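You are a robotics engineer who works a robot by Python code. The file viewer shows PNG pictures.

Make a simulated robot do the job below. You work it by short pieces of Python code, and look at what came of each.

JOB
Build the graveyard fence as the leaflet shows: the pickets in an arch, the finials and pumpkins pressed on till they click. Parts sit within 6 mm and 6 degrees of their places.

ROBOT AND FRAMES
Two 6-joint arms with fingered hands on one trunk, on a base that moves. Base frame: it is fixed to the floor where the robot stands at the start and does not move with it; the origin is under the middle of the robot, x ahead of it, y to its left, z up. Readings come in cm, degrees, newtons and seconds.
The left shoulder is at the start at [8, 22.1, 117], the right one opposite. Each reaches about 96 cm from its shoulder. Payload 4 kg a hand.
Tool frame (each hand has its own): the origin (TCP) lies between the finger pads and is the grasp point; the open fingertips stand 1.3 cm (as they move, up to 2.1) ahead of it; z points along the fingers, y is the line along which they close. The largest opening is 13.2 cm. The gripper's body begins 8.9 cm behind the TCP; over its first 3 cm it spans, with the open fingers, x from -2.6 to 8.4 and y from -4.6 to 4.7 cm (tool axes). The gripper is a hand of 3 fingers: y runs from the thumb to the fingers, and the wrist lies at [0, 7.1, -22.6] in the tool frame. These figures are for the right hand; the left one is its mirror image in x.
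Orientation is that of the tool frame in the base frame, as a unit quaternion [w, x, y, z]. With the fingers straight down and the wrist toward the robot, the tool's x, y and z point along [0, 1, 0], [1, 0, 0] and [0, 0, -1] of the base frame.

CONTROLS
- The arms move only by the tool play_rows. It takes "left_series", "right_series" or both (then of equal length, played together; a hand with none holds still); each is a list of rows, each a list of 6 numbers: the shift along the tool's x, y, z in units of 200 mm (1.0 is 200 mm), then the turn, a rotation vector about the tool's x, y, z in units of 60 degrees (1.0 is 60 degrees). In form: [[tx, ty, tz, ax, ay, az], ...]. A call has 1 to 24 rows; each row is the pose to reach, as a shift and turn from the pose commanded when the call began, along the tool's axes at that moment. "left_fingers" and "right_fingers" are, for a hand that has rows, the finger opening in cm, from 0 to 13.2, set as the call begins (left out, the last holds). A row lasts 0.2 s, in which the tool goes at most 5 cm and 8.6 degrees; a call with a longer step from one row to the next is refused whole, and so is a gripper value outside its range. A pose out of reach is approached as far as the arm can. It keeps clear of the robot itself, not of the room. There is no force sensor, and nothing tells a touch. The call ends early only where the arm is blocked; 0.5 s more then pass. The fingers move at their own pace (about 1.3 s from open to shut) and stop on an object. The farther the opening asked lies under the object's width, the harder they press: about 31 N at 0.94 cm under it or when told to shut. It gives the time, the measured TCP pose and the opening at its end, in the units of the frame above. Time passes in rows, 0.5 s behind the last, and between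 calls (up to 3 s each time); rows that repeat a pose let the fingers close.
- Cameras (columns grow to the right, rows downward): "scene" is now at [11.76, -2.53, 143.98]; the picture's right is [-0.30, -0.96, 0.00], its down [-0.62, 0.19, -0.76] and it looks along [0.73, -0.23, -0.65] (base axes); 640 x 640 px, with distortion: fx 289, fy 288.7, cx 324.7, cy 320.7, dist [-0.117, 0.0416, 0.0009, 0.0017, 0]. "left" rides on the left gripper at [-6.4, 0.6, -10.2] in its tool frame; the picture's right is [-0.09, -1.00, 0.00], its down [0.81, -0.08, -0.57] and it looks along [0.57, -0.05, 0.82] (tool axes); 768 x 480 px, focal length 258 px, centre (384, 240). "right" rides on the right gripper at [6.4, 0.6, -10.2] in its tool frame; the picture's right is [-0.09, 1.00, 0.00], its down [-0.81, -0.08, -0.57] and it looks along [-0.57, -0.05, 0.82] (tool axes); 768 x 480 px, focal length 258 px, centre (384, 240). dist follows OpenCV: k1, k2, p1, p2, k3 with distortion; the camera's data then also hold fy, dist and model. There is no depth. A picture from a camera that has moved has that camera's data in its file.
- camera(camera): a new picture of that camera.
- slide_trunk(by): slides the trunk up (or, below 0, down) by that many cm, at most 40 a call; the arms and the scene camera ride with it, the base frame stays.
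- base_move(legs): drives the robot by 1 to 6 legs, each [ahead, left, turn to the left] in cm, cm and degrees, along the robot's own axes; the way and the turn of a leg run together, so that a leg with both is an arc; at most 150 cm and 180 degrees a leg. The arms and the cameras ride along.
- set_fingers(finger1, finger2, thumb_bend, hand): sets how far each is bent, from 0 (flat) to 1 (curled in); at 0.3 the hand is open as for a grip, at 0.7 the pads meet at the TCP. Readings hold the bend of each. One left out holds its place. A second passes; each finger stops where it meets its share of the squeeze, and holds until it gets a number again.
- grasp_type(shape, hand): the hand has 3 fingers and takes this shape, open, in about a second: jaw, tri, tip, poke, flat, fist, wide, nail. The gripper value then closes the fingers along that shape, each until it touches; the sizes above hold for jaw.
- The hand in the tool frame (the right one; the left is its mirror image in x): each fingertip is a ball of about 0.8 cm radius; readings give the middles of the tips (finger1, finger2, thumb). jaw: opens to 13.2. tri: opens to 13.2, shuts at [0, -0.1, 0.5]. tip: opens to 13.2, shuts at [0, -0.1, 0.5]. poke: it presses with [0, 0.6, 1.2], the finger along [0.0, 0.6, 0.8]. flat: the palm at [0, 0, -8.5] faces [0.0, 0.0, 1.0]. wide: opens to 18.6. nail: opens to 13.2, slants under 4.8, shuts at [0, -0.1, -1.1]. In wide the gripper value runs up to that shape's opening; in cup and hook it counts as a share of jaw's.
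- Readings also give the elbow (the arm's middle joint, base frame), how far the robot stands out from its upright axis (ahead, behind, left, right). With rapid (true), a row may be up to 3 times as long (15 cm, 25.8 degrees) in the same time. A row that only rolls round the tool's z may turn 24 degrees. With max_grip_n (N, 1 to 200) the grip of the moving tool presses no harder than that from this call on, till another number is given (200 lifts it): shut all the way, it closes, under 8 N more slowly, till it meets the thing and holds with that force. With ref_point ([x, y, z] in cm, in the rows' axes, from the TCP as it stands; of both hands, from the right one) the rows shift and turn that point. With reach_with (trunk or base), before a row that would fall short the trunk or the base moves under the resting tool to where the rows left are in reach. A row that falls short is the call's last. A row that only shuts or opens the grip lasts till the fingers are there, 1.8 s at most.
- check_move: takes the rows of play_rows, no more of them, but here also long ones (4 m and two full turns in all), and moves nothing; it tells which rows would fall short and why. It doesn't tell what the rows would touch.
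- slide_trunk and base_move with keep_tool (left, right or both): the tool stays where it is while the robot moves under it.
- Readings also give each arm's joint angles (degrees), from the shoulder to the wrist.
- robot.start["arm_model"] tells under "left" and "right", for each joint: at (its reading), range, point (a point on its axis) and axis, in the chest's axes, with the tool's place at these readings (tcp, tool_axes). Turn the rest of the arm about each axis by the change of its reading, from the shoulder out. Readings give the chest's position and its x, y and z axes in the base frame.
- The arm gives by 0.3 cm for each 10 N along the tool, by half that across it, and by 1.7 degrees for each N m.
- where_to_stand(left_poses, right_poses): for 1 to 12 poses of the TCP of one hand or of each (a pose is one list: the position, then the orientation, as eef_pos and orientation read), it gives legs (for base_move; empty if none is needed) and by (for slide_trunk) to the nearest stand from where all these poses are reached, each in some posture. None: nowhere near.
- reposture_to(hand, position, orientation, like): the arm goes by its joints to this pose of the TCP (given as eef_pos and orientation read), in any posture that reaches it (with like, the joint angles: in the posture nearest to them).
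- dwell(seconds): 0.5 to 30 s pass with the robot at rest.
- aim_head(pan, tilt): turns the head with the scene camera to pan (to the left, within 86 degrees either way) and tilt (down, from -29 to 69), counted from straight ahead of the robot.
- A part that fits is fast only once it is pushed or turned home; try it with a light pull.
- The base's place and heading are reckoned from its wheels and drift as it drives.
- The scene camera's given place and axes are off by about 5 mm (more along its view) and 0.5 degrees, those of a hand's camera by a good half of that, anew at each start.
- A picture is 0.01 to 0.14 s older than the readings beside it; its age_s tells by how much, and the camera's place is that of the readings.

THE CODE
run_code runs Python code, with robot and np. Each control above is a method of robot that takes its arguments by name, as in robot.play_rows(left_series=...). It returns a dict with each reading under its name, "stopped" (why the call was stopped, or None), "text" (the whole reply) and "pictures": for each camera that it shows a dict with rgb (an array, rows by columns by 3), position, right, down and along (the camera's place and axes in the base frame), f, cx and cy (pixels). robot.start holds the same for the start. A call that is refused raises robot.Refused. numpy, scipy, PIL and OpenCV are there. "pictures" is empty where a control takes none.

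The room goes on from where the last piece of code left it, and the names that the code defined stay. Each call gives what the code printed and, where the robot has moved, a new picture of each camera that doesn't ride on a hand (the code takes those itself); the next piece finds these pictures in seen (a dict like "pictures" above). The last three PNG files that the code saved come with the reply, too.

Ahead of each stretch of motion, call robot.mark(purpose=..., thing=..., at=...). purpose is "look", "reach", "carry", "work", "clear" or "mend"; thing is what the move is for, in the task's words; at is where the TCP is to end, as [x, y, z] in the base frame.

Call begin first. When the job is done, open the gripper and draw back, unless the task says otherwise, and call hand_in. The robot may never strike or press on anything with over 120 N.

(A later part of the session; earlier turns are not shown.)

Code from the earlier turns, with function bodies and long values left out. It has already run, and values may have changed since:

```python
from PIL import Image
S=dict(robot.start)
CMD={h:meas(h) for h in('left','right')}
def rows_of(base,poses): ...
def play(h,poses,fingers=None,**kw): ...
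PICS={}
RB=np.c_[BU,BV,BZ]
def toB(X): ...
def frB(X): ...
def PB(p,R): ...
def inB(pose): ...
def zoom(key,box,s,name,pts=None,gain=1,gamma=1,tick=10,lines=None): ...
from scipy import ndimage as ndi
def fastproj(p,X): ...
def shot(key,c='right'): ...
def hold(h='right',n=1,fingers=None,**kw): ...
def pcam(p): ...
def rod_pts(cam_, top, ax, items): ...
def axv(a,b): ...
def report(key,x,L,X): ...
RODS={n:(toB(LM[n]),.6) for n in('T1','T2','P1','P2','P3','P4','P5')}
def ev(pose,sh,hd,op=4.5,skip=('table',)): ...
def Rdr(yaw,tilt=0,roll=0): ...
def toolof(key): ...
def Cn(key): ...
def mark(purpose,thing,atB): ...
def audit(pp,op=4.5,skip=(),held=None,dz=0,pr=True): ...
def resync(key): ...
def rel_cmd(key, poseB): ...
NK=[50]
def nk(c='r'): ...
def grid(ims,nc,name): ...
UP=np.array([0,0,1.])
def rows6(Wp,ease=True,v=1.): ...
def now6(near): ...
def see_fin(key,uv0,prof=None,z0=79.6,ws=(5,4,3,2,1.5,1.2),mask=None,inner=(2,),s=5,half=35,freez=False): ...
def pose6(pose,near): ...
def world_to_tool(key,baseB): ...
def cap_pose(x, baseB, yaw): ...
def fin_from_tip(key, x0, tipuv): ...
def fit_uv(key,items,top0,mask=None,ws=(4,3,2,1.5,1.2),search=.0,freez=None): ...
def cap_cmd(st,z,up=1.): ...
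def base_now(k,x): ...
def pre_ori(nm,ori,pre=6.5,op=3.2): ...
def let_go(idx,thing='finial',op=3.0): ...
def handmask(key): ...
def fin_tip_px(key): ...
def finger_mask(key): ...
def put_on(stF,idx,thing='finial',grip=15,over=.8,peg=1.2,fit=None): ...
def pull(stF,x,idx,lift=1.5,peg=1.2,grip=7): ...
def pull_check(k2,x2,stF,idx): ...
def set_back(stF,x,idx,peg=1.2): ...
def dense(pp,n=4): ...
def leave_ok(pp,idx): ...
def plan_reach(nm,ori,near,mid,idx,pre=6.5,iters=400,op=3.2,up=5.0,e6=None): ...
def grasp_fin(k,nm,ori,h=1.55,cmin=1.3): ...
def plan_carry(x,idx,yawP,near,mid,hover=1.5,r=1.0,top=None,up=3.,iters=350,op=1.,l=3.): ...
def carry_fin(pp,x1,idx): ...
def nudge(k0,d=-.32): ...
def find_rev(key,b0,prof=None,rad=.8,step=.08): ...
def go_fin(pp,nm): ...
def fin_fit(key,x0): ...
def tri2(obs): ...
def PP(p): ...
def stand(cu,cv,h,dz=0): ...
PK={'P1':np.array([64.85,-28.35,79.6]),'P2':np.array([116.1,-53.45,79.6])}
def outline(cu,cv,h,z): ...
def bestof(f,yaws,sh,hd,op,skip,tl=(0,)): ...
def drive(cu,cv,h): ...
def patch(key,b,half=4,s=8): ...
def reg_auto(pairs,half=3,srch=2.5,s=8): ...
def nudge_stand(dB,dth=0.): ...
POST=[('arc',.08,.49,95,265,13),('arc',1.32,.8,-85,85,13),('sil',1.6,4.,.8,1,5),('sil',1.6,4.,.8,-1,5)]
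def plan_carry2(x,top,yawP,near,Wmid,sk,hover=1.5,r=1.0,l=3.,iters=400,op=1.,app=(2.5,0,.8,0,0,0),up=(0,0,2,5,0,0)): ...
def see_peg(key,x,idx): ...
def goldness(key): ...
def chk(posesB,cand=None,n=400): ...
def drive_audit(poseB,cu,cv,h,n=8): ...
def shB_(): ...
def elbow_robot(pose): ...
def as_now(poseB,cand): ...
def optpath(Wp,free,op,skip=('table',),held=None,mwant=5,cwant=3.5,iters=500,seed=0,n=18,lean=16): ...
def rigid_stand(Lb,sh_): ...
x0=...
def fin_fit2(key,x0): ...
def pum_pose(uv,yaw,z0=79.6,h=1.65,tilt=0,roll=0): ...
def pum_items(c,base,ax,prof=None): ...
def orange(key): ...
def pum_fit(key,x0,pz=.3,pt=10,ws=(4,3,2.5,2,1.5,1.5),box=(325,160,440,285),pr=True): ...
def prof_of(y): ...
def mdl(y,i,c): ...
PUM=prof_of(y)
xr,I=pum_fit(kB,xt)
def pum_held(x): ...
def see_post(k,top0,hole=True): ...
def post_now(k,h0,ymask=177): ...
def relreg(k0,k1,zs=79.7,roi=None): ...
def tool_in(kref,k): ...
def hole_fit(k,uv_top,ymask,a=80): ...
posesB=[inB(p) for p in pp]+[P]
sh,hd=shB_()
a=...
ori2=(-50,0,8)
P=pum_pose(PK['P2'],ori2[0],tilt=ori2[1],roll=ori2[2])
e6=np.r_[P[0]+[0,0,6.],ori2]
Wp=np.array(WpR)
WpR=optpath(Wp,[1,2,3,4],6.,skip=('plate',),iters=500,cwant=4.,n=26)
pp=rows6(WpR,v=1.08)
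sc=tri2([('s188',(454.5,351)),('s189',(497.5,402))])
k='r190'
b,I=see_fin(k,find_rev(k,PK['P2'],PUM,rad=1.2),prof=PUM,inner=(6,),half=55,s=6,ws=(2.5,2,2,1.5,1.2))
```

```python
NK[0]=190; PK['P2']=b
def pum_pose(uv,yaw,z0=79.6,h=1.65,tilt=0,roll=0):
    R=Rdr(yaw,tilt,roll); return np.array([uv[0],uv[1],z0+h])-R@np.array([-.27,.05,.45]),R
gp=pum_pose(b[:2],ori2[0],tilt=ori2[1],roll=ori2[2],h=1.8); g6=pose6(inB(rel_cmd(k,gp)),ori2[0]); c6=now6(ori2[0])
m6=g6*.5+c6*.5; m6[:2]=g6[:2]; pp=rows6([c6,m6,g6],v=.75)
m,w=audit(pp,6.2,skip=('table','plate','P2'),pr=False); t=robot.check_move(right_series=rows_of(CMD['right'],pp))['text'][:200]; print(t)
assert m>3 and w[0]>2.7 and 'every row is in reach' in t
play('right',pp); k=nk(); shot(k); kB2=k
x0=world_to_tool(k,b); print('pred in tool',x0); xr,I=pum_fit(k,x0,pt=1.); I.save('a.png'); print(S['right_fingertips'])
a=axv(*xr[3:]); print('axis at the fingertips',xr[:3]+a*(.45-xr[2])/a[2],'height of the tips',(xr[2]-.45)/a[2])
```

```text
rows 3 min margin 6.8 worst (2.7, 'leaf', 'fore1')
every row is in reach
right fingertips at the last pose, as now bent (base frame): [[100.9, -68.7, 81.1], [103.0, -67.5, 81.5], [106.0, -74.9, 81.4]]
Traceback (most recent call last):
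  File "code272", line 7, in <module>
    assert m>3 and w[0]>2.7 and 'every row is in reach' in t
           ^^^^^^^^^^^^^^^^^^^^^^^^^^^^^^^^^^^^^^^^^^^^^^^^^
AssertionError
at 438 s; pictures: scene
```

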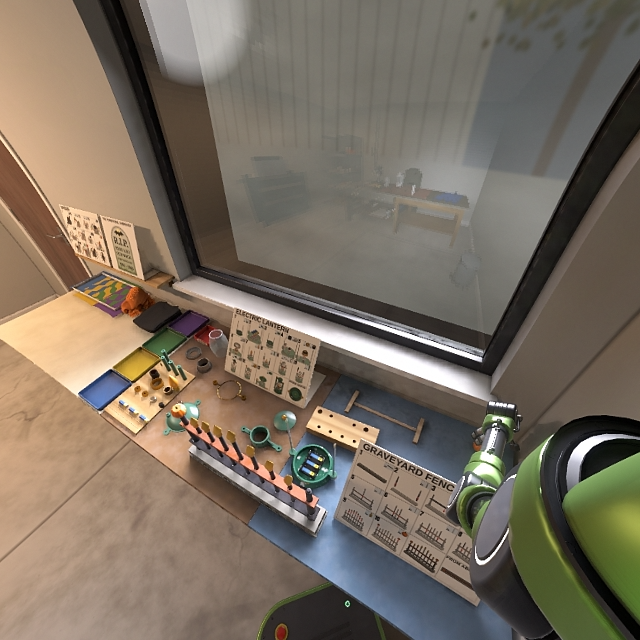

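```python
play('right',pp); k=nk(); shot(k); kB2=k
x0=world_to_tool(k,b); print('pred in tool',x0); xr,I=pum_fit(k,x0,pt=1.); I.save('a.png'); print(S['right_fingertips'])
a=axv(*xr[3:]); print('axis at the fingertips',xr[:3]+a*(.45-xr[2])/a[2],'height of the tips',(xr[2]-.45)/a[2])
```

```text
right t 438.9 at [104.12 -72.94  81.88] dev [0.16 0.22 0.02] rot dev [-0.03 -0.25 -0.  ] open 6.15 chest z 153.91
pred in tool [ 0.03 -0.09  2.24  8.08  0.06]
r191 base in tool [0.01 0.   2.  ] tilt [8.09 0.19] sd [0.02 0.02 0.03 0.35 0.33] med 0.31 157
[[1.18, 3.92, 0.42], [-1.2, 3.85, 0.4], [0.0, -3.96, 0.36]]
axis at the fingertips [-0.21 -0.    0.45] height of the tips 1.5657102551419253
at 439 s; pictures: scene, a.png
```

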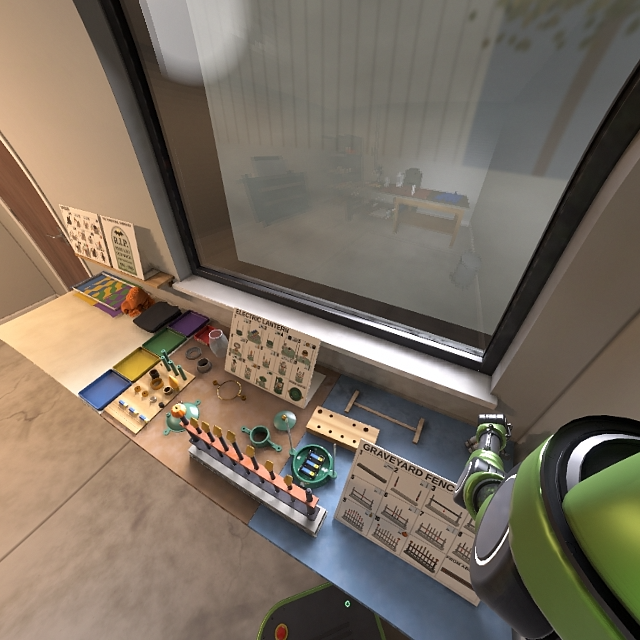

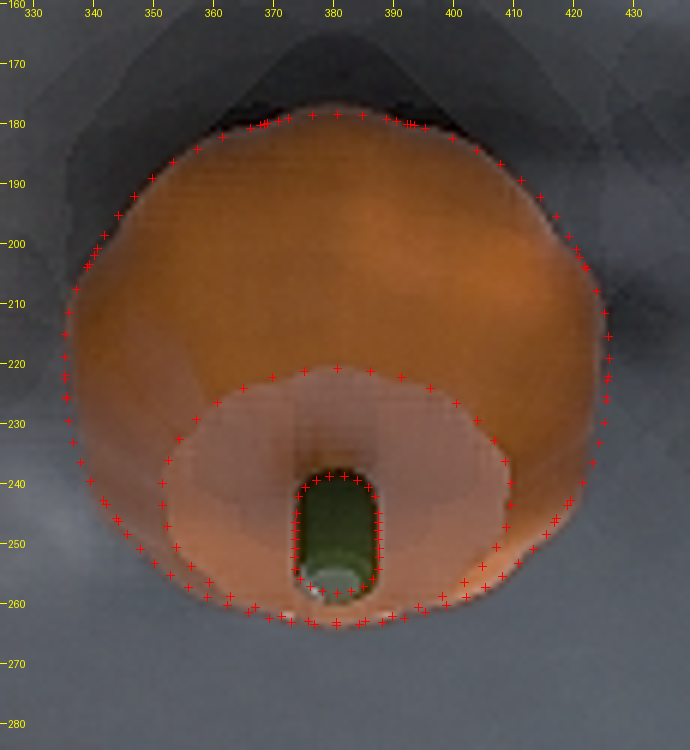

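```python
p_,R_=CMD['right']; play('right',[(p_+[0,0,.12],R_)]*3,fingers=0,max_grip_n=7); print(S['right_fingertips'])
k=nk(); shot(k); x1,I=pum_fit(k,xr+[0,0,.1,0,0]); I.save('a.png'); RODS.pop('P2',None)
topR=np.array([68.55,-10.0,106.3])
c6=now6(-50); e6=pose6(cap_pose(x1,topR+[0,0,4.2],12),12); print(e6)
Wp=[c6,c6+[-.3,0.2,2.5,0,0,0],[112,-48.5,94,-38,-4,3],[97,-31,110,-10,-2,2],[83,-17,114,8,0,4],[72,-11,113.5,12,0,7],e6]
WpC=optpath(Wp,[2,3,4,5],3.8,skip=('table','plate'),held=pum_held(x1),iters=600,cwant=3.8,n=26)
pp=rows6(WpC,v=.98); m,w=audit(pp,3.8,skip=('table','plate'),held=pum_held(x1))
print(len(pp),robot.check_move(right_series=rows_of(CMD['right'],pp[:24]))['text'][:200])
```

```text
right t 440.0 at [104.04 -72.94  82.01] dev [0.08 0.22 0.03] rot dev [-0.03 -0.25 -0.  ] open 3.53 chest z 153.91
[[1.21, 2.62, 0.66], [-1.2, 2.66, 0.63], [-0.02, -2.72, 0.37]]
r192 base in tool [-0.01  0.08  2.08] tilt [8.03 0.76] sd [0.02 0.02 0.03 0.35 0.34] med 0.27 157
[ 68.67 -10.29 112.55  11.95   0.75   8.03]
cost 10.48 iters 599
[[115.4 -53.4  82.  -50.   -0.1   8. ]
 [115.1 -53.2  84.5 -50.   -0.1   8. ]
 [113.1 -50.1  91.  -45.6  -9.5   0.1]
 [ 99.7 -34.6 104.7 -13.3  -3.3   1.3]
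 [ 83.5 -20.5 114.   -1.2  -0.8   3.1]
 [ 71.9 -12.3 113.1   6.4  -1.1   6.1]
 [ 68.7 -10.3 112.6  11.9   0.8   8. ]]
0 [115.12 -53.25  84.09] m 16 D 68.4 [  55.   49.  -31.  -39. -119.] [(2.5, 'leaf', 'fore1'), (4.3, 'sill', 'palm')]
1 [114.23 -51.96  88.04] m 26 D 66.3 [  54.   58.  -24.  -52. -129.] [(3.8, 'sill', 'palm'), (4.1, 'leaf', 'fore1')]
2 [112.91 -49.85  91.41] m 35 D 64.4 [  52.   65.  -20.  -63. -137.] [(4.6, 'sill', 'tha'), (5.2, 'leaf', 'fore1')]
3 [111.2  -47.56  94.21] m 30 D 60.9 [  50.   77.  -19.  -68. -142.] [(5.2, 'leaf', 'fore1'), (5.9, 'sill', 'tha')]
4 [109.1  -44.94  96.75] m 25 D 57.1 [  47.   87.  -17.  -72. -147.] [(5.7, 'leaf', 'fore1'), (8.2, 'sill', 'tha')]
5 [106.71 -42.13  99.08] m 21 D 53.3 [  44.   97.  -16.  -75. -151.] [(6.7, 'leaf', 'fore1'), (11.1, 'sill', 'tha')]
6 [104.14 -39.25 101.24] m 17 D 49.4 [  40.  106.  -14.  -77. -155.] [(8.4, 'leaf', 'fore1'), (14.1, 'sill', 'thb')]
7 [101.51 -36.43 103.29] m 16 D 45.9 [  36.  113.  -14.  -79. -156.] [(9.4, 'leaf', 'f1a'), (17.2, 'sill', 'thb')]
8 [ 98.9  -33.77 105.28] m 16 D 42.8 [  32.  120.  -14.  -82. -156.] [(7.3, 'leaf', 'f1b'), (20.3, 'side', 'elbow')]
9 [ 96.2  -31.19 107.48] m 17 D 39.7 [  26.  126.  -16.  -86. -155.] [(5.3, 'leaf', 'f1b'), (20.0, 'side', 'elbow')]
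10 [ 93.36 -28.63 109.72] m 16 D 36.7 [  20.  131.  -18.  -90. -153.] [(4.1, 'leaf', 'f1c'), (17.6, 'lanR', 'f2b')]
11 [ 90.41 -26.09 111.74] m 11 D 34.1 [  14.  136.  -21.  -94. -150.] [(3.7, 'leaf', 'part'), (15.1, 'lanR', 'f2c')]
12 [ 87.35 -23.57 113.25] m 8 D 32.2 [   6.  139.  -24.  -98. -147.] [(4.0, 'leaf', 'part'), (13.0, 'lanR', 'part')]
13 [ 84.21 -21.07 113.97] m 6 D 31.0 [  -2.  141.  -27. -101. -143.] [(5.1, 'leaf', 'part'), (10.8, 'lanR', 'part')]
14 [ 80.94 -18.59 113.94] m 5 D 30.7 [ -11.  142.  -30. -103. -138.] [(6.8, 'leaf', 'part'), (9.1, 'lanR', 'part')]
15 [ 77.49 -16.13 113.71] m 5 D 30.8 [ -19.  142.  -33. -105. -133.] [(8.6, 'lanR', 'part'), (8.7, 'leaf', 'thc')]
16 [ 73.96 -13.71 113.37] m 6 D 31.3 [ -28.  141.  -36. -106. -128.] [(6.2, 'postR', 'part'), (9.1, 't7', 'part')]
17 [ 70.44 -11.39 112.91] m 7 D 32.0 [ -36.  140.  -37. -106. -124.] [(3.8, 'postR', 'part'), (5.8, 't7', 'part')]
18 [ 68.67 -10.29 112.55] m 8 D 32.3 [ -40.  139.  -38. -104. -122.] [(3.4, 'postR', 'part'), (4.5, 't7', 'part')]
rows 19 min margin 5.0 worst (2.5, 'leaf', 'fore1')
19 every row is in reach
right fingertips at the last pose, as now bent (base frame): [[62.3, -22.6, 111.7], [62.1, -20.2, 112.1], [67.5, -21.2, 112.2]]
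at 440 s; pictures: scene, a.png
```

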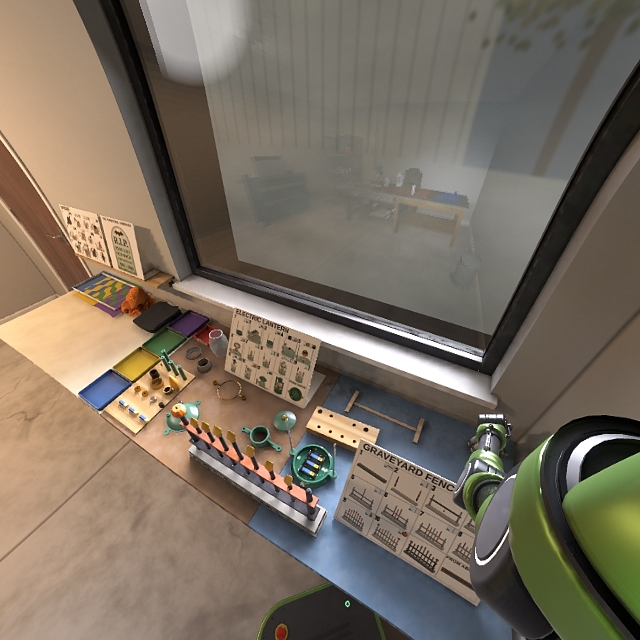

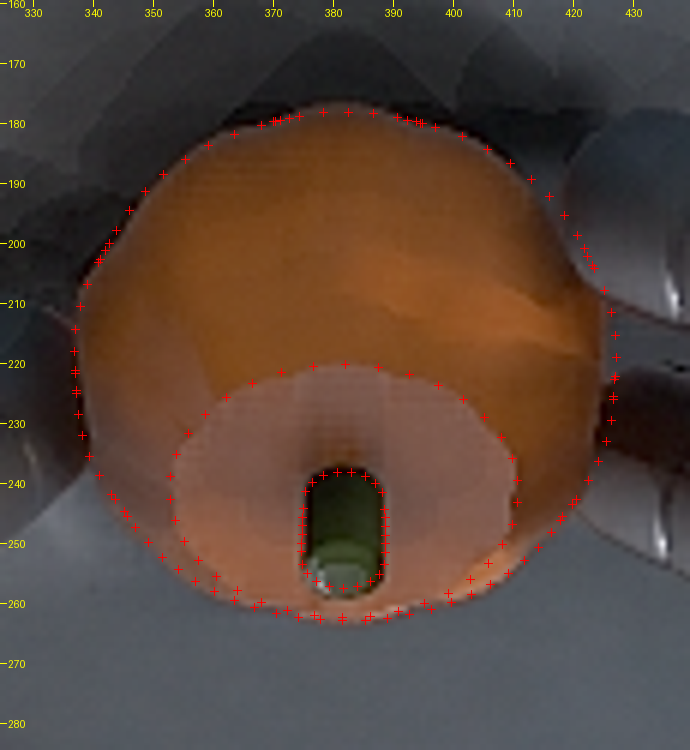

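```python
WpC[1,4]-=2.; pp=rows6(WpC,v=.98); m,w=audit(pp,3.8,skip=('table','plate'),held=pum_held(x1),pr=False)
t=robot.check_move(right_series=rows_of(CMD['right'],pp[:24]))['text'][:200]; assert 'every row is in reach' in t and w[0]>2.4
mark('carry','pumpkin',topR+[0,0,.7]); play('right',pp,fingers=0,max_grip_n=12); print(S['right_fingertips']); k=nk(); shot(k); kH2=k
x,I=pum_fit(k,x1); c=pcam(Cn(k)); uv=fastproj(c,rod_pts(c,frB(topR),UP,POST)[0])
grid([I,zoom(k,(350,100,420,190),8,None,gamma=.8,pts=uv,tick=5)],2,'a.png'); Image.fromarray(PICS[k]['rgb']).save('b.png')
```

```text
rows 19 min margin 5.0 worst (2.9, 'leaf', 'fore1')
right t 444.4 at [ 65.43 -22.19 112.63] dev [-0.29  0.21  0.08] rot dev [-0.18  0.17  0.  ] open 3.57 chest z 153.91
[[1.28, 2.43, 0.5], [-1.22, 2.44, 0.54], [-0.01, -2.55, 0.43]]
r193 base in tool [ 0.07 -0.05  2.01] tilt [11.13 -1.4 ] sd [0.03 0.02 0.03 0.38 0.35] med 0.31 133
at 444 s; pictures: scene, a.png, b.png
```

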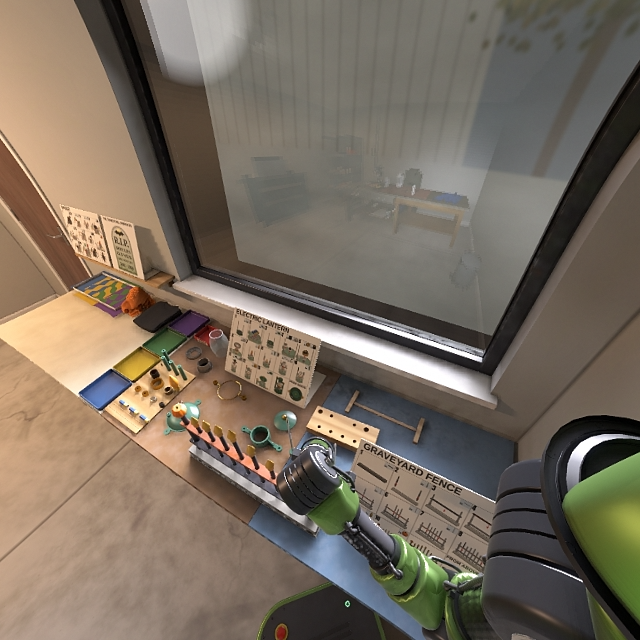

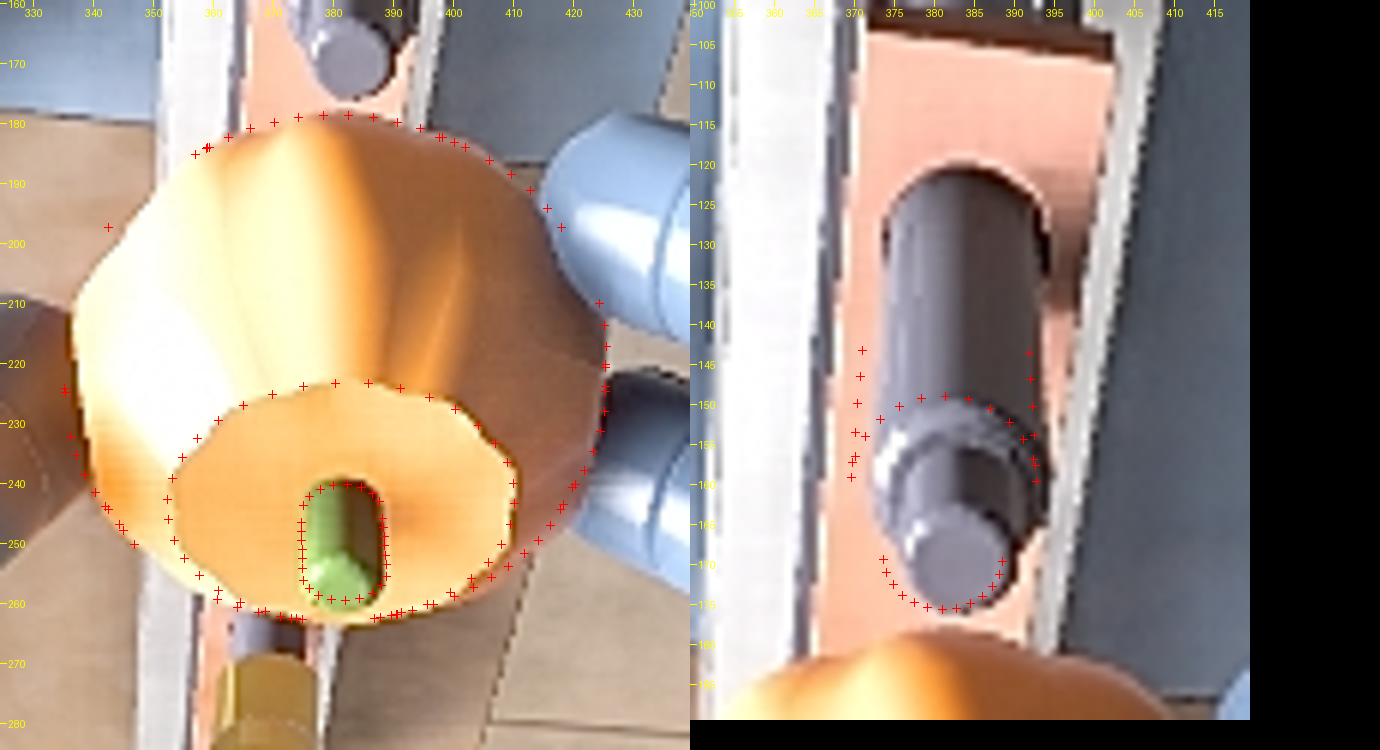

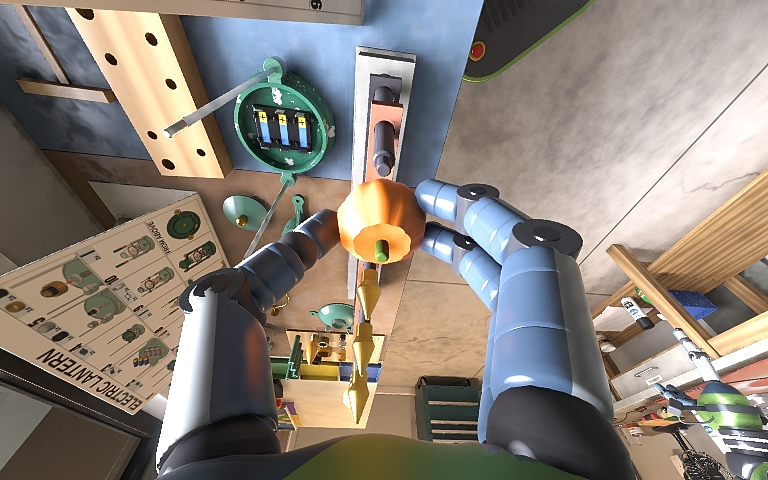

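```python
P2_=[('arc',1.32,.8,-85,85,17),('sil',1.6,4.,.8,1,8),('sil',1.6,4.,.8,-1,8),('arc',0.,.46,-180,170,24)]
t,u2=fit_uv(kH2,P2_,topR+[-.12,0,0],ws=(2.5,2,1.5,1.2)); h,u1=hole_fit(kH2,(384,120),479,a=100); print('top',t,'hole',h,'top-hole',t-h)
I1=zoom(kH2,(365,112,405,182),11,None,gamma=.8,pts=np.vstack([u1,u2]),tick=5); I1.save('a.png')
report(kH2,x,0,frB(t))
```

```text
r193 [68.36 -9.98] sd [0.01 0.01] med 0.23
r193 [ 68.38 -10.02] sd [0.02 0.02] med 0.11
top [ 68.36  -9.98 106.3 ] hole [ 68.38 -10.02  99.53] top-hole [-0.02  0.04  6.77]
tip [ 68.61 -10.09 110.38] hole [ 68.36  -9.98 106.3 ] tip-hole [ 0.25 -0.11  4.08] lean of foot u,v deg [ 2.58 -2.79]
at 444 s; pictures: a.png
```

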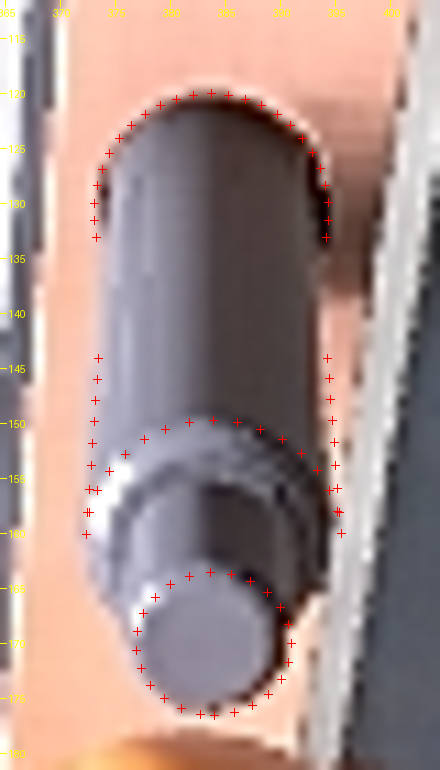

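```python
stP=(kH2,x,np.array([68.37,-9.88,106.3]))
pp=[cap_cmd(stP,109.3,.4),cap_cmd(stP,107.8,.85),cap_cmd(stP,106.95),cap_cmd(stP,106.7)]
m,w=audit(pp+[cap_cmd(stP,104.2)],3.6,skip=('table','plate','postR'),held=pum_held(x),pr=False); tt=robot.check_move(right_series=rows_of(CMD['right'],pp+[cap_cmd(stP,104.2)]))['text'][:100]; print(tt); assert 'every row' in tt
play('right',pp); k=nk(); shot(k); kE2=k
x3,I=pum_fit(k,x); b=base_now(k,x3); c=pcam(Cn(k)); q=fastproj(c,rod_pts(c,frB([68.38,-10.02,99.53]),UP,[('arc',0,.9,0,1,2)])[0])[0]; print(q)
h,u1=hole_fit(k,q,177,a=100)
print('hole',h,'pumpkin base',b,'peg in tool',world_to_tool(k,[h[0]+.01,h[1]+.04,b[2]]),'pumpkin',x3)
grid([I,zoom(k,(362,125,412,185),11,None,gamma=.8,pts=u1,tick=5)],2,'a.png')
```

```text
rows 5 min margin 8.7 worst (2.4, 'f7', 'part')
every row is in reach
right fingertips at the last pose, as now bent (base frame): [[62.2, -22.4, 10
right t 446.1 at [ 65.43 -22.2  108.88] dev [-0.16  0.06  0.02] rot dev [-0.07 -0.31  0.04] open 3.57 chest z 153.91
r194 base in tool [ 0.1  -0.07  2.01] tilt [11.49 -1.92] sd [0.03 0.02 0.04 0.6  0.47] med 0.37 99
[377.22 126.82]
r194 [ 68.31 -10.05] sd [0.01 0.01] med 0.09
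hole [ 68.31 -10.05  99.53] pumpkin base [ 68.42  -9.83 106.8 ] peg in tool [ 0.25  0.06  1.98 11.33 -1.12] pumpkin [ 0.1  -0.07  2.01 11.49 -1.92]
at 446 s; pictures: scene, a.png
```

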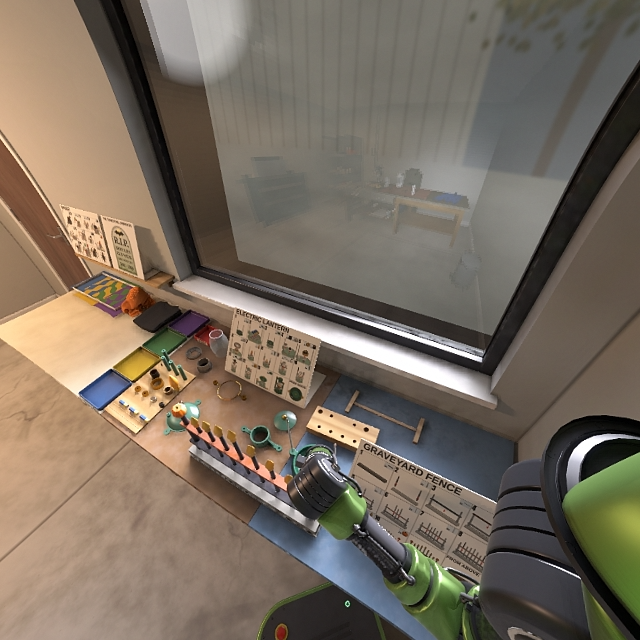

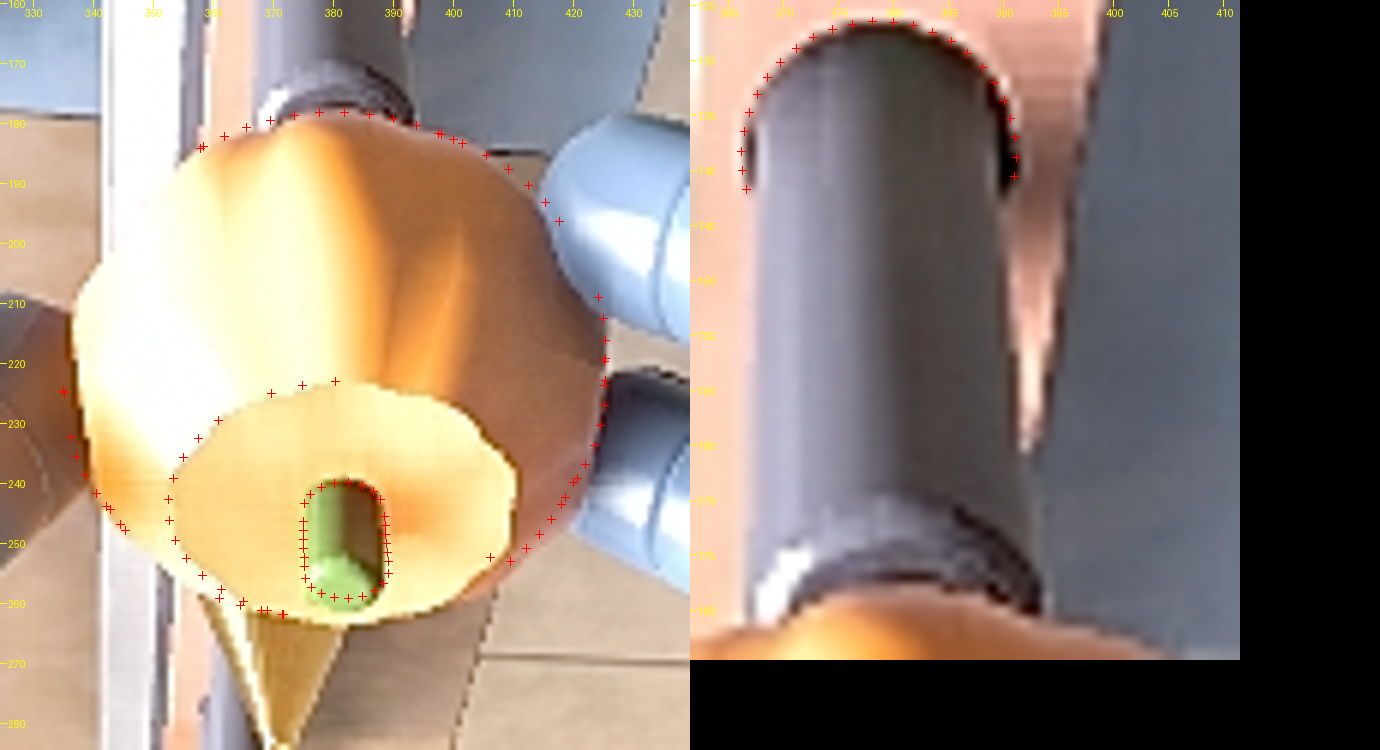

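```python
def orange(key):
    im=ndi.gaussian_filter(PICS[key]['rgb'].astype(float),(.7,.7,0))+4
    return ((im[...,0]>1.2*im[...,2])&(im[...,0]>1.1*im[...,1]))|((im[...,0]>250)&(im[...,0]>im[...,2]+3))
m=np.zeros((480,768),np.uint8); m[177:,:]=1
t,u2=fit_uv(kE2,[('arc',1.32,.8,-70,70,17),('sil',1.8,5.5,.8,1,14),('sil',1.8,5.5,.8,-1,14)],[h[0],h[1]+.04,106.3],mask=m,ws=(2,1.5,1.2))
xa,Ia=pum_fit(kH2,x); xb,Ib=pum_fit(kE2,x)
print('peg by shoulder',t,'in tool',world_to_tool(kE2,[t[0],t[1],b[2]]))
grid([Ia,zoom(kE2,(362,135,402,185),14,None,gamma=.8,pts=u2,tick=5)],2,'a.png')
```

```text
r194 [68.31 -9.96] sd [0.01 0.02] med 0.26
r193 base in tool [ 0.01 -0.05  2.08] tilt [10.73 -1.28] sd [0.03 0.01 0.03 0.4  0.33] med 0.29 144
r194 base in tool [ 0.01 -0.03  2.09] tilt [10.91 -1.06] sd [0.03 0.02 0.03 0.4  0.37] med 0.32 144
peg by shoulder [ 68.31  -9.96 106.3 ] in tool [ 0.2   0.07  2.   11.33 -1.12]
at 446 s; pictures: a.png
```

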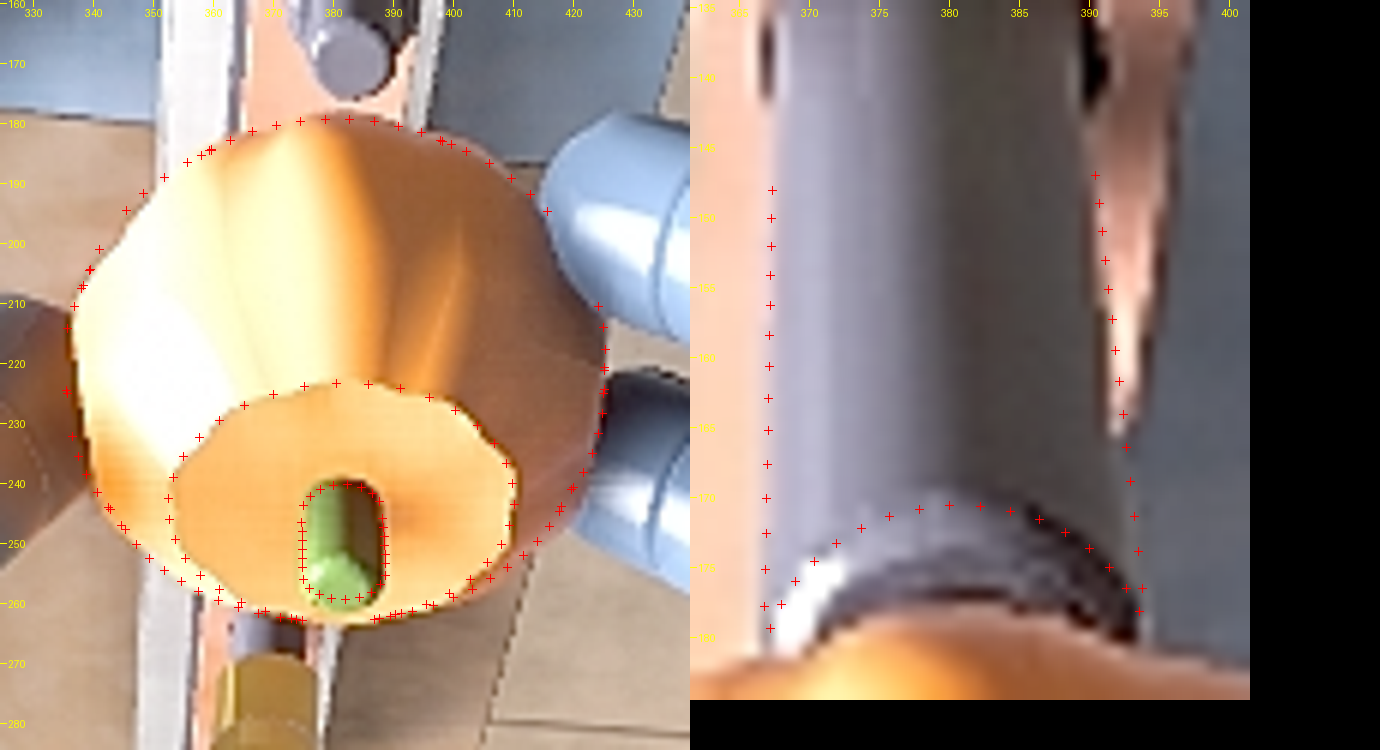

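```python
p_,R_=CMD['right']; d=R_@np.array([.1,.07,0]); d[2]=0; p_=p_+d; zb=base_now(kE2,xb)[2]; print(zb)
play('right',[(p_-[0,0,zb-z],R_) for z in(106.6,106.42,106.25,106.05,105.8)]); print(S['right_fingertips']); k=nk(); shot(k); kF2=k
x4,I=pum_fit(k,xb); b=base_now(k,x4); print('pumpkin base',b)
grid([zoom(kE2,(325,120,440,285),5,None,gamma=.7),zoom(k,(325,120,440,285),5,None,gamma=.7)],2,'a.png')
```

```text
106.74473063766389
right t 447.5 at [ 65.4  -22.26 108.01] dev [-0.13  0.1   0.09] rot dev [-0.07  0.01  0.07] open 3.57 chest z 153.91
[[1.28, 2.43, 0.5], [-1.22, 2.44, 0.54], [-0.01, -2.55, 0.43]]
r195 base in tool [-0.   -0.05  2.09] tilt [10.81 -1.36] sd [0.03 0.02 0.03 0.38 0.35] med 0.32 145
pumpkin base [ 68.39  -9.87 105.79]
at 447 s; pictures: scene, a.png
```

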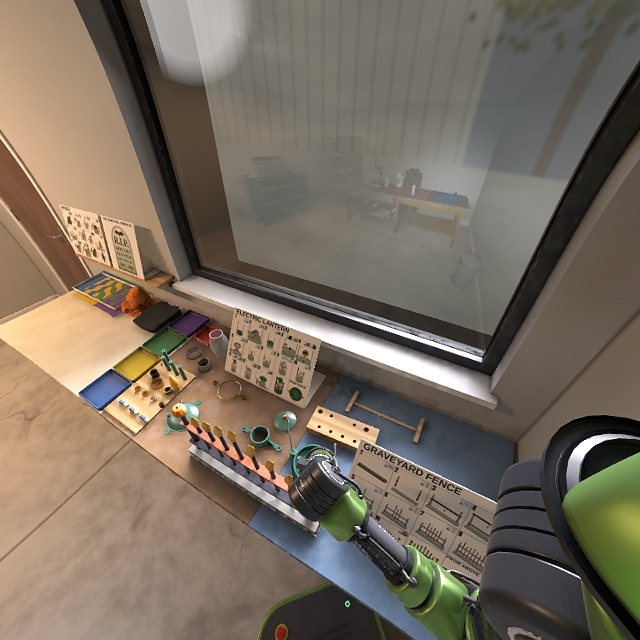

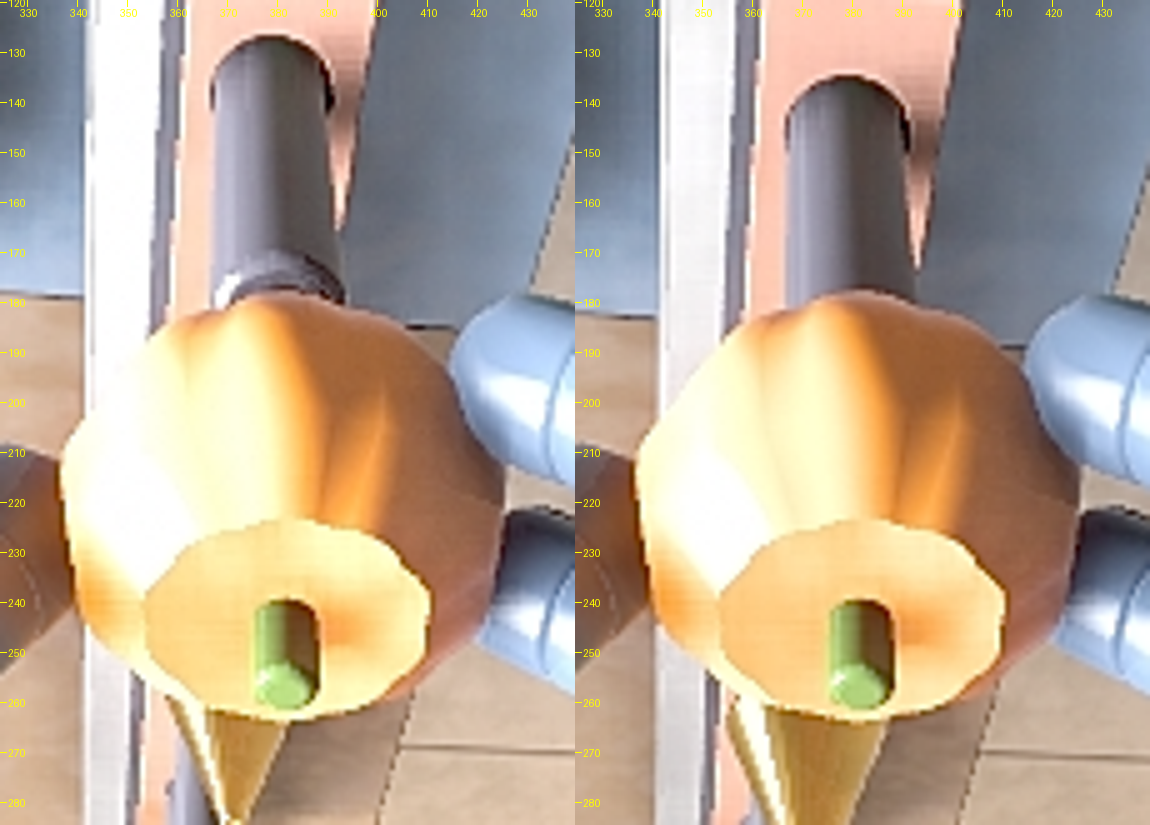

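```python
mark('work','pumpkin',[68.4,-10.2,107.0])
p_,R_=CMD['right']
play('right',[(p_-[0,0,d],R_) for d in(.25,.5,.7,.9,1.2,1.5,1.72,1.72)],fingers=0,max_grip_n=28); print(S['right_fingertips']); k=nk(); shot(k); kK2=k
x8,I=pum_fit(k,x4+[0,0,-.15,0,0]); b=base_now(k,x8); print('base',b,'cmd tool',inB(CMD['right'])[0],'cam tool',toB(toolof(k)[0]))
grid([zoom(kF2,(325,120,440,285),5,None,gamma=.7),zoom(k,(325,120,440,285),5,None,gamma=.7),I],3,'a.png')
```

```text
right t 449.2 at [ 65.47 -22.28 107.07] dev [-0.06  0.08  0.87] rot dev [ 0.59 -0.48  0.1 ] open 3.57 chest z 153.89
[[1.16, 2.44, 0.5], [-1.22, 2.44, 0.54], [-0.02, -2.37, 0.27]]
r196 base in tool [0.04 0.06 1.87] tilt [12.94 -0.54] sd [0.03 0.01 0.03 0.42 0.34] med 0.30 144
base [ 68.39  -9.83 105.07] cmd tool [ 68.47 -10.29 106.2 ] cam tool [ 68.54 -10.14 106.9 ]
at 449 s; pictures: scene
```

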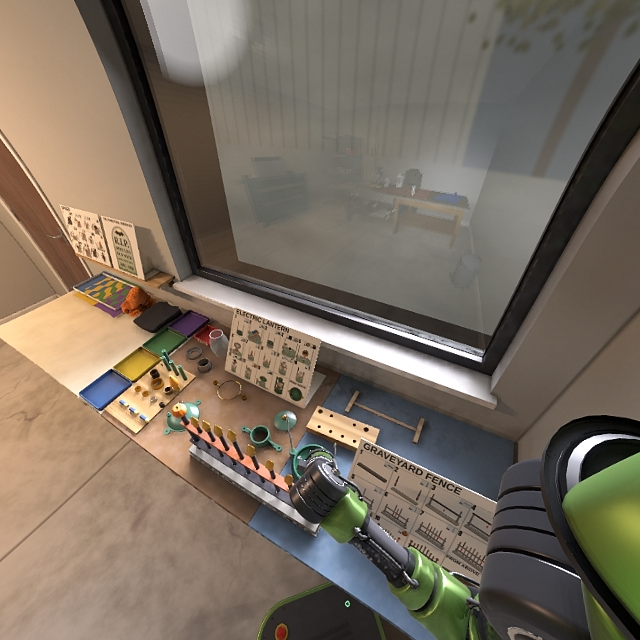

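```python
p0,R0=CMD['right']
play('right',[(p0+[0,0,d],R0) for d in(.5,.95,1.4,1.8)],fingers=0,max_grip_n=14); print(S['right_fingertips']); k=nk(); shot(k); kL2=k
x9,I=pum_fit(k,x4); b=base_now(k,x9); print('base',b,'cmd tool',inB(CMD['right'])[0],'cam tool',toB(toolof(k)[0]))
c=pcam(Cn(k)); L=[fastproj(c,rod_pts(c,frB([68.35,-10.0,z_]),UP,[('arc',0.,.9,-80,80,25)])[0]) for z_ in(99.53,99.53+b[2]-105.03)]
grid([zoom(kF2,(350,115,410,190),8,None,gamma=.8,tick=5),zoom(kK2,(350,115,410,190),8,None,gamma=.8,tick=5),zoom(k,(350,115,410,190),8,None,gamma=.8,tick=5,lines=L)],3,'a.png')
```

```text
right t 450.5 at [ 65.6  -22.2  107.92] dev [ 0.08  0.16 -0.08] rot dev [ 0.18 -0.39  0.03] open 3.55 chest z 153.74
[[1.24, 2.48, 0.49], [-1.22, 2.44, 0.54], [0.02, -2.43, 0.32]]
r197 base in tool [0.04 0.02 2.02] tilt [12.43 -1.7 ] sd [0.03 0.01 0.03 0.4  0.35] med 0.33 141
base [ 68.37  -9.83 105.92] cmd tool [ 68.47 -10.29 108.  ] cam tool [ 68.48 -10.17 107.91]
at 451 s; pictures: scene, a.png
```

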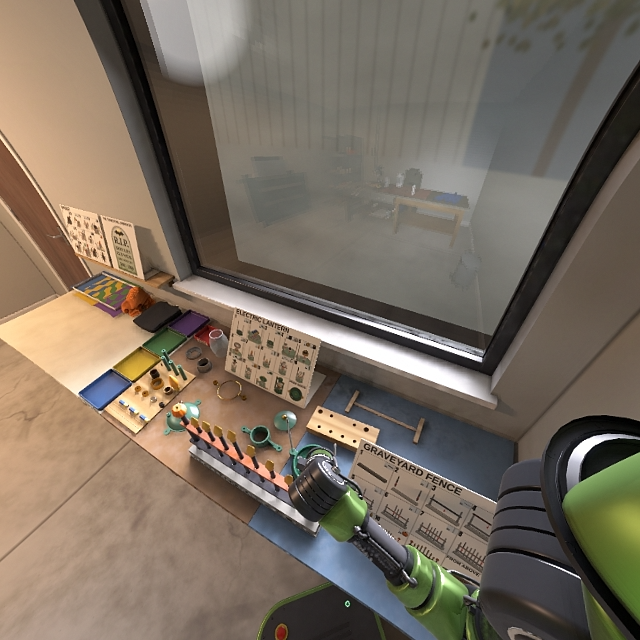

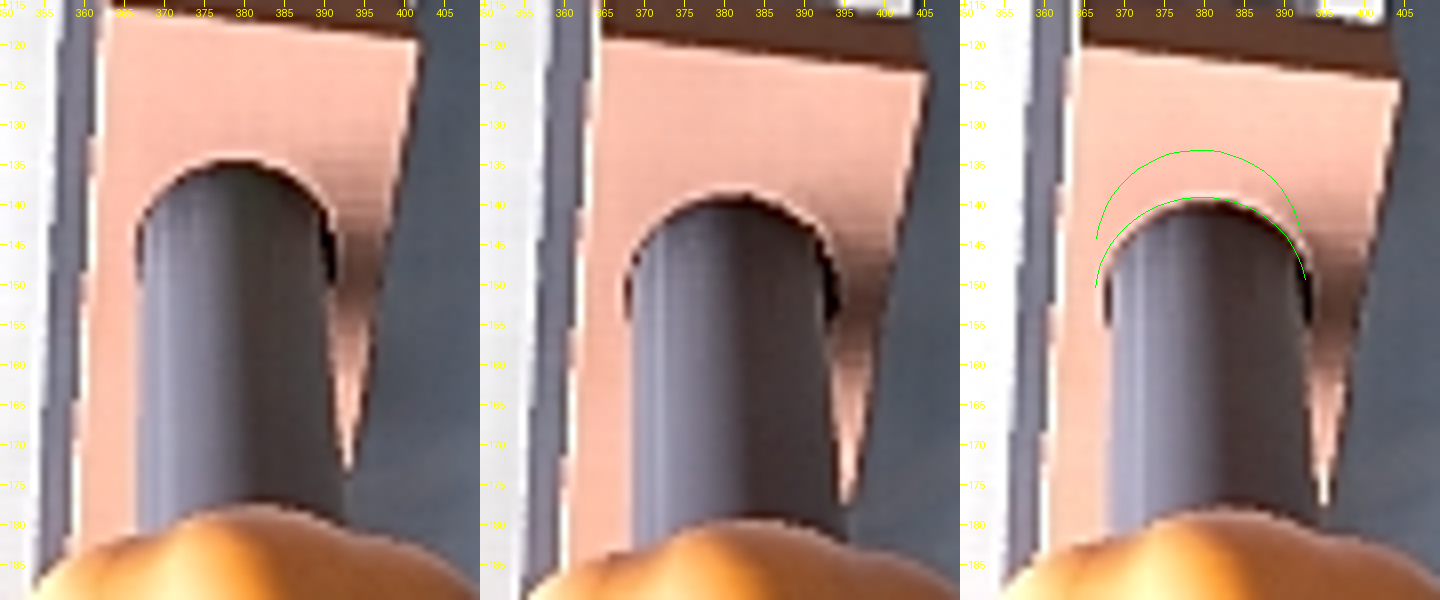

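```python
play('right',[(p0+[0,0,d],R0) for d in(1.45,1.0,.7,.55)]); k=nk(); shot(k)
mark('clear','pumpkin',inB(CMD['right'])[0]+[0,0,6]); hold(fingers=5.8); k=nk(); shot(k); kO2=k
x11,I=pum_fit(k,x8); b=base_now(k,x11); pa,Ra=toolof(k); print('base',b,'lean',np.degrees((RB.T@Ra@axv(*x11[3:]))[:2]))
c=pcam(Cn(k)); q=fastproj(c,rod_pts(c,frB([68.35,-10.0,99.53]),UP,[('arc',0,.9,0,1,2)])[0])[0]; h,u1=hole_fit(k,q,177,a=100); print(h)
RODS['pumR']=(np.array([68.4,-10.0,108.0]),2.3); RODS['stemR']=(np.array([68.4,-10.0,108.7]),.4)
grid([I,zoom(k,(345,100,430,190),7,None,gamma=.8,tick=5,pts=u1)],2,'a.png')
c6=now6(12); print(c6)
for e in ([55,-2,110,20,0,0],[52,2,108,30,0,0],[50,5,106,35,0,0],[48,8,104,40,0,0],[48,8,104,60,0,0]):
    print(e,ev((np.array(e[:3],float),Rdr(*e[3:])),*shB_(),5.8,('plate',)))
```

```text
right t 451.6 at [ 65.62 -22.33 107.1 ] dev [0.09 0.03 0.35] rot dev [ 0.26 -0.47  0.02] open 3.53 chest z 153.9
right t 452.9 at [ 65.5  -22.14 106.8 ] dev [-0.02  0.22  0.05] rot dev [ 0.02 -0.23  0.05] open 5.67 chest z 153.77
r199 base in tool [0.01 0.06 1.61] tilt [12.1  -2.36] sd [0.03 0.02 0.03 0.39 0.33] med 0.29 146
base [ 68.34  -9.92 105.15] lean [ 1.41 -0.5 ]
r199 [ 68.28 -10.03] sd [0.01 0.01] med 0.09
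[ 68.28 -10.03  99.53]
[ 68.47 -10.29 106.75  11.96  -1.19  11.3 ]
[55, -2, 110, 20, 0, 0] (1.8, (7.9, 'f6', 'thb'))
[52, 2, 108, 30, 0, 0] (9.9, (10.3, 'f5', 'tha'))
[50, 5, 106, 35, 0, 0] (15.7, (12.1, 'f5', 'tha'))
[48, 8, 104, 40, 0, 0] (21.9, (14.4, 'f4', 'tha'))
[48, 8, 104, 60, 0, 0] (32.2, (12.8, 'f5', 'cam'))
at 453 s; pictures: scene, a.png
```

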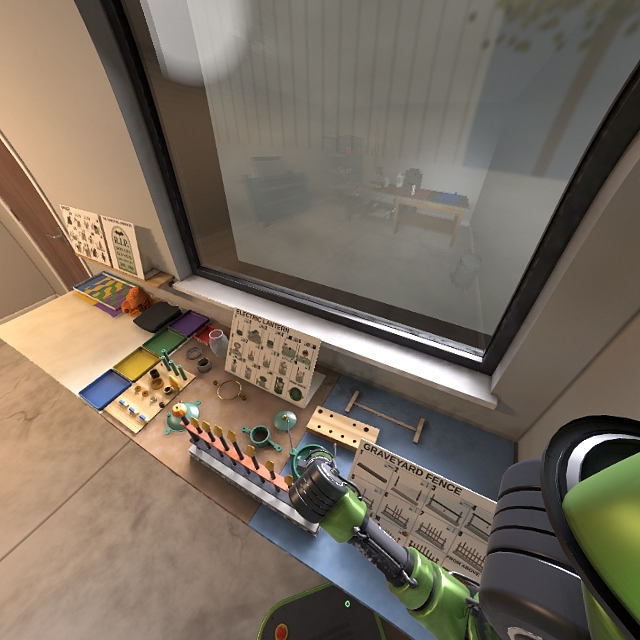

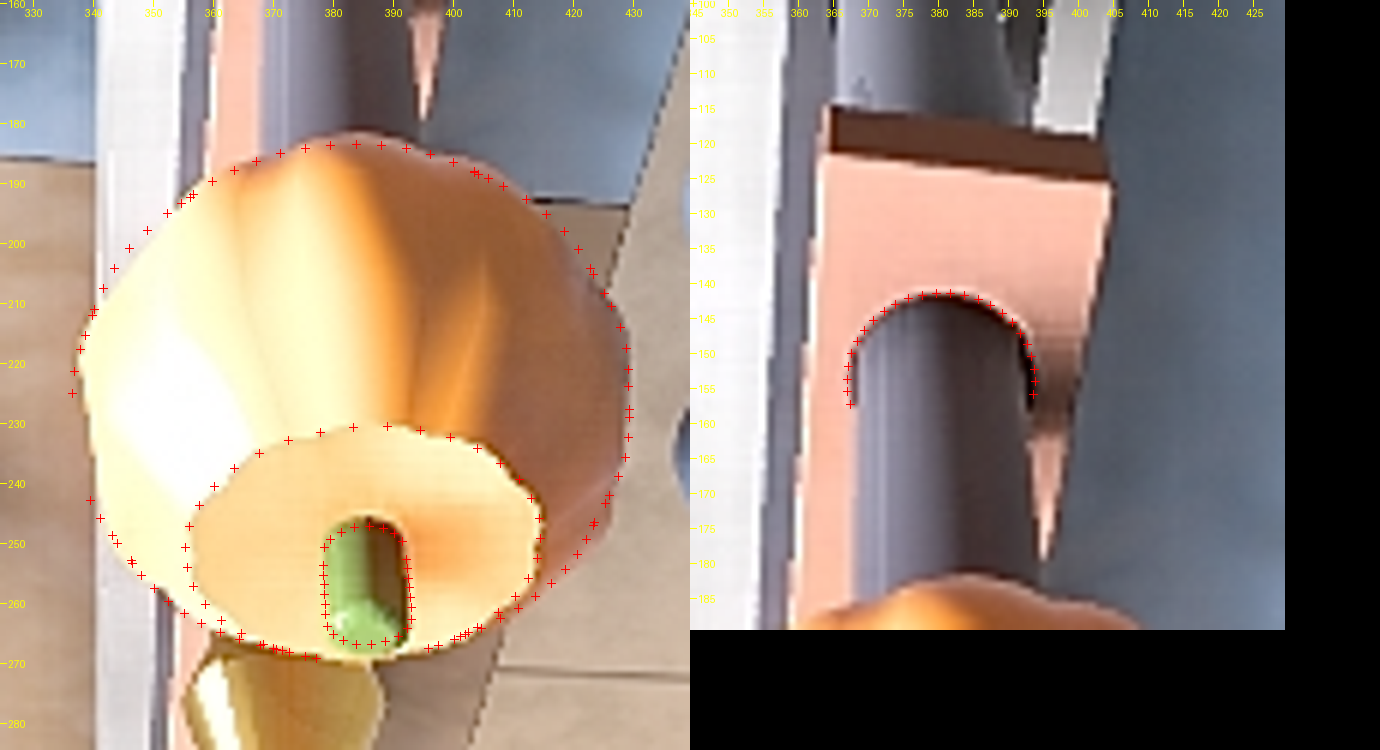

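```python
Wp=[c6+[0,0,4.6,0,0,0],[63,-9,112.3,18,2,6],[55,-4,109,26,3,2],[50,3,104,28,0,0]]
Wp=optpath(Wp,[1,2],5.8,skip=('plate',),iters=300,cwant=3.5,n=12)
pp=[PB(c6[:3]+[0,0,1.6],Rdr(*c6[3:])),PB(c6[:3]+[0,0,4.6],Rdr(*c6[3:]))]+rows6(Wp)
m,w=audit(pp,5.8,skip=('plate','pumR','stemR','postR')); m2,w2=audit(dense(pp[1:]),5.8,skip=('plate',),pr=False)
t=robot.check_move(right_series=rows_of(CMD['right'],pp))['text'][:300]; print(t)
```

```text
cost 3.16 iters 299
[[ 68.5 -10.3 111.3  12.   -1.2  11.3]
 [ 65.9  -8.1 113.2  15.9   1.2   8.1]
 [ 55.2  -0.4 107.   25.6  -0.2   1.4]
 [ 50.    3.  104.   28.    0.    0. ]]
0 [ 68.47 -10.29 108.35] m 11 D 34.2 [ -38.  136.  -33.  -95. -116.] [(4.8, 'f7', 'thc'), (5.2, 't7', 'thc')]
1 [ 68.47 -10.29 111.35] m 8 D 32.2 [ -38.  139.  -33. -100. -119.] [(5.8, 't7', 'thc'), (6.5, 'f7', 'thc')]
2 [ 67.05  -9.09 112.67] m 8 D 32.5 [ -43.  139.  -37. -103. -121.] [(5.2, 't7', 'thc'), (6.5, 'f7', 'thc')]
3 [ 64.11  -6.77 112.84] m 8 D 34.8 [ -49.  135.  -40. -107. -122.] [(3.9, 't7', 'thc'), (5.8, 'f7', 'thc')]
4 [ 61.04  -4.5  111.16] m 8 D 38.3 [ -54.  128.  -41. -107. -120.] [(3.8, 't7', 'thc'), (4.6, 'f6', 'thc')]
5 [ 57.92  -2.27 108.83] m 9 D 42.2 [ -58.  121.  -41. -106. -117.] [(4.9, 'f6', 'thb'), (5.1, 't6', 'thb')]
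6 [ 54.78  -0.1  106.74] m 11 D 45.9 [ -62.  113.  -41. -104. -114.] [(7.4, 'f6', 'thb'), (7.6, 't6', 'tha')]
7 [ 51.6    1.98 104.92] m 12 D 49.6 [ -65.  105.  -41. -103. -111.] [(10.4, 'f5', 'tha'), (10.5, 'f6', 'tha')]
8 [ 50.   3. 104.] m 13 D 51.4 [ -67.  101.  -41. -102. -109.] [(11.8, 'f5', 'tha'), (12.3, 'f6', 'tha')]
rows 9 min margin 7.7 worst (3.8, 't7', 'thc')
rows 32 min margin 7.7 worst (0.5, 'pumR', 'thc')
every row is in reach
right fingertips at the last pose, as now bent (base frame): [[45.4, -7.5, 103.5], [44.7, -5.2, 103.5], [52.0, -4.0, 103.6]]
at 453 s; pictures: scene
```

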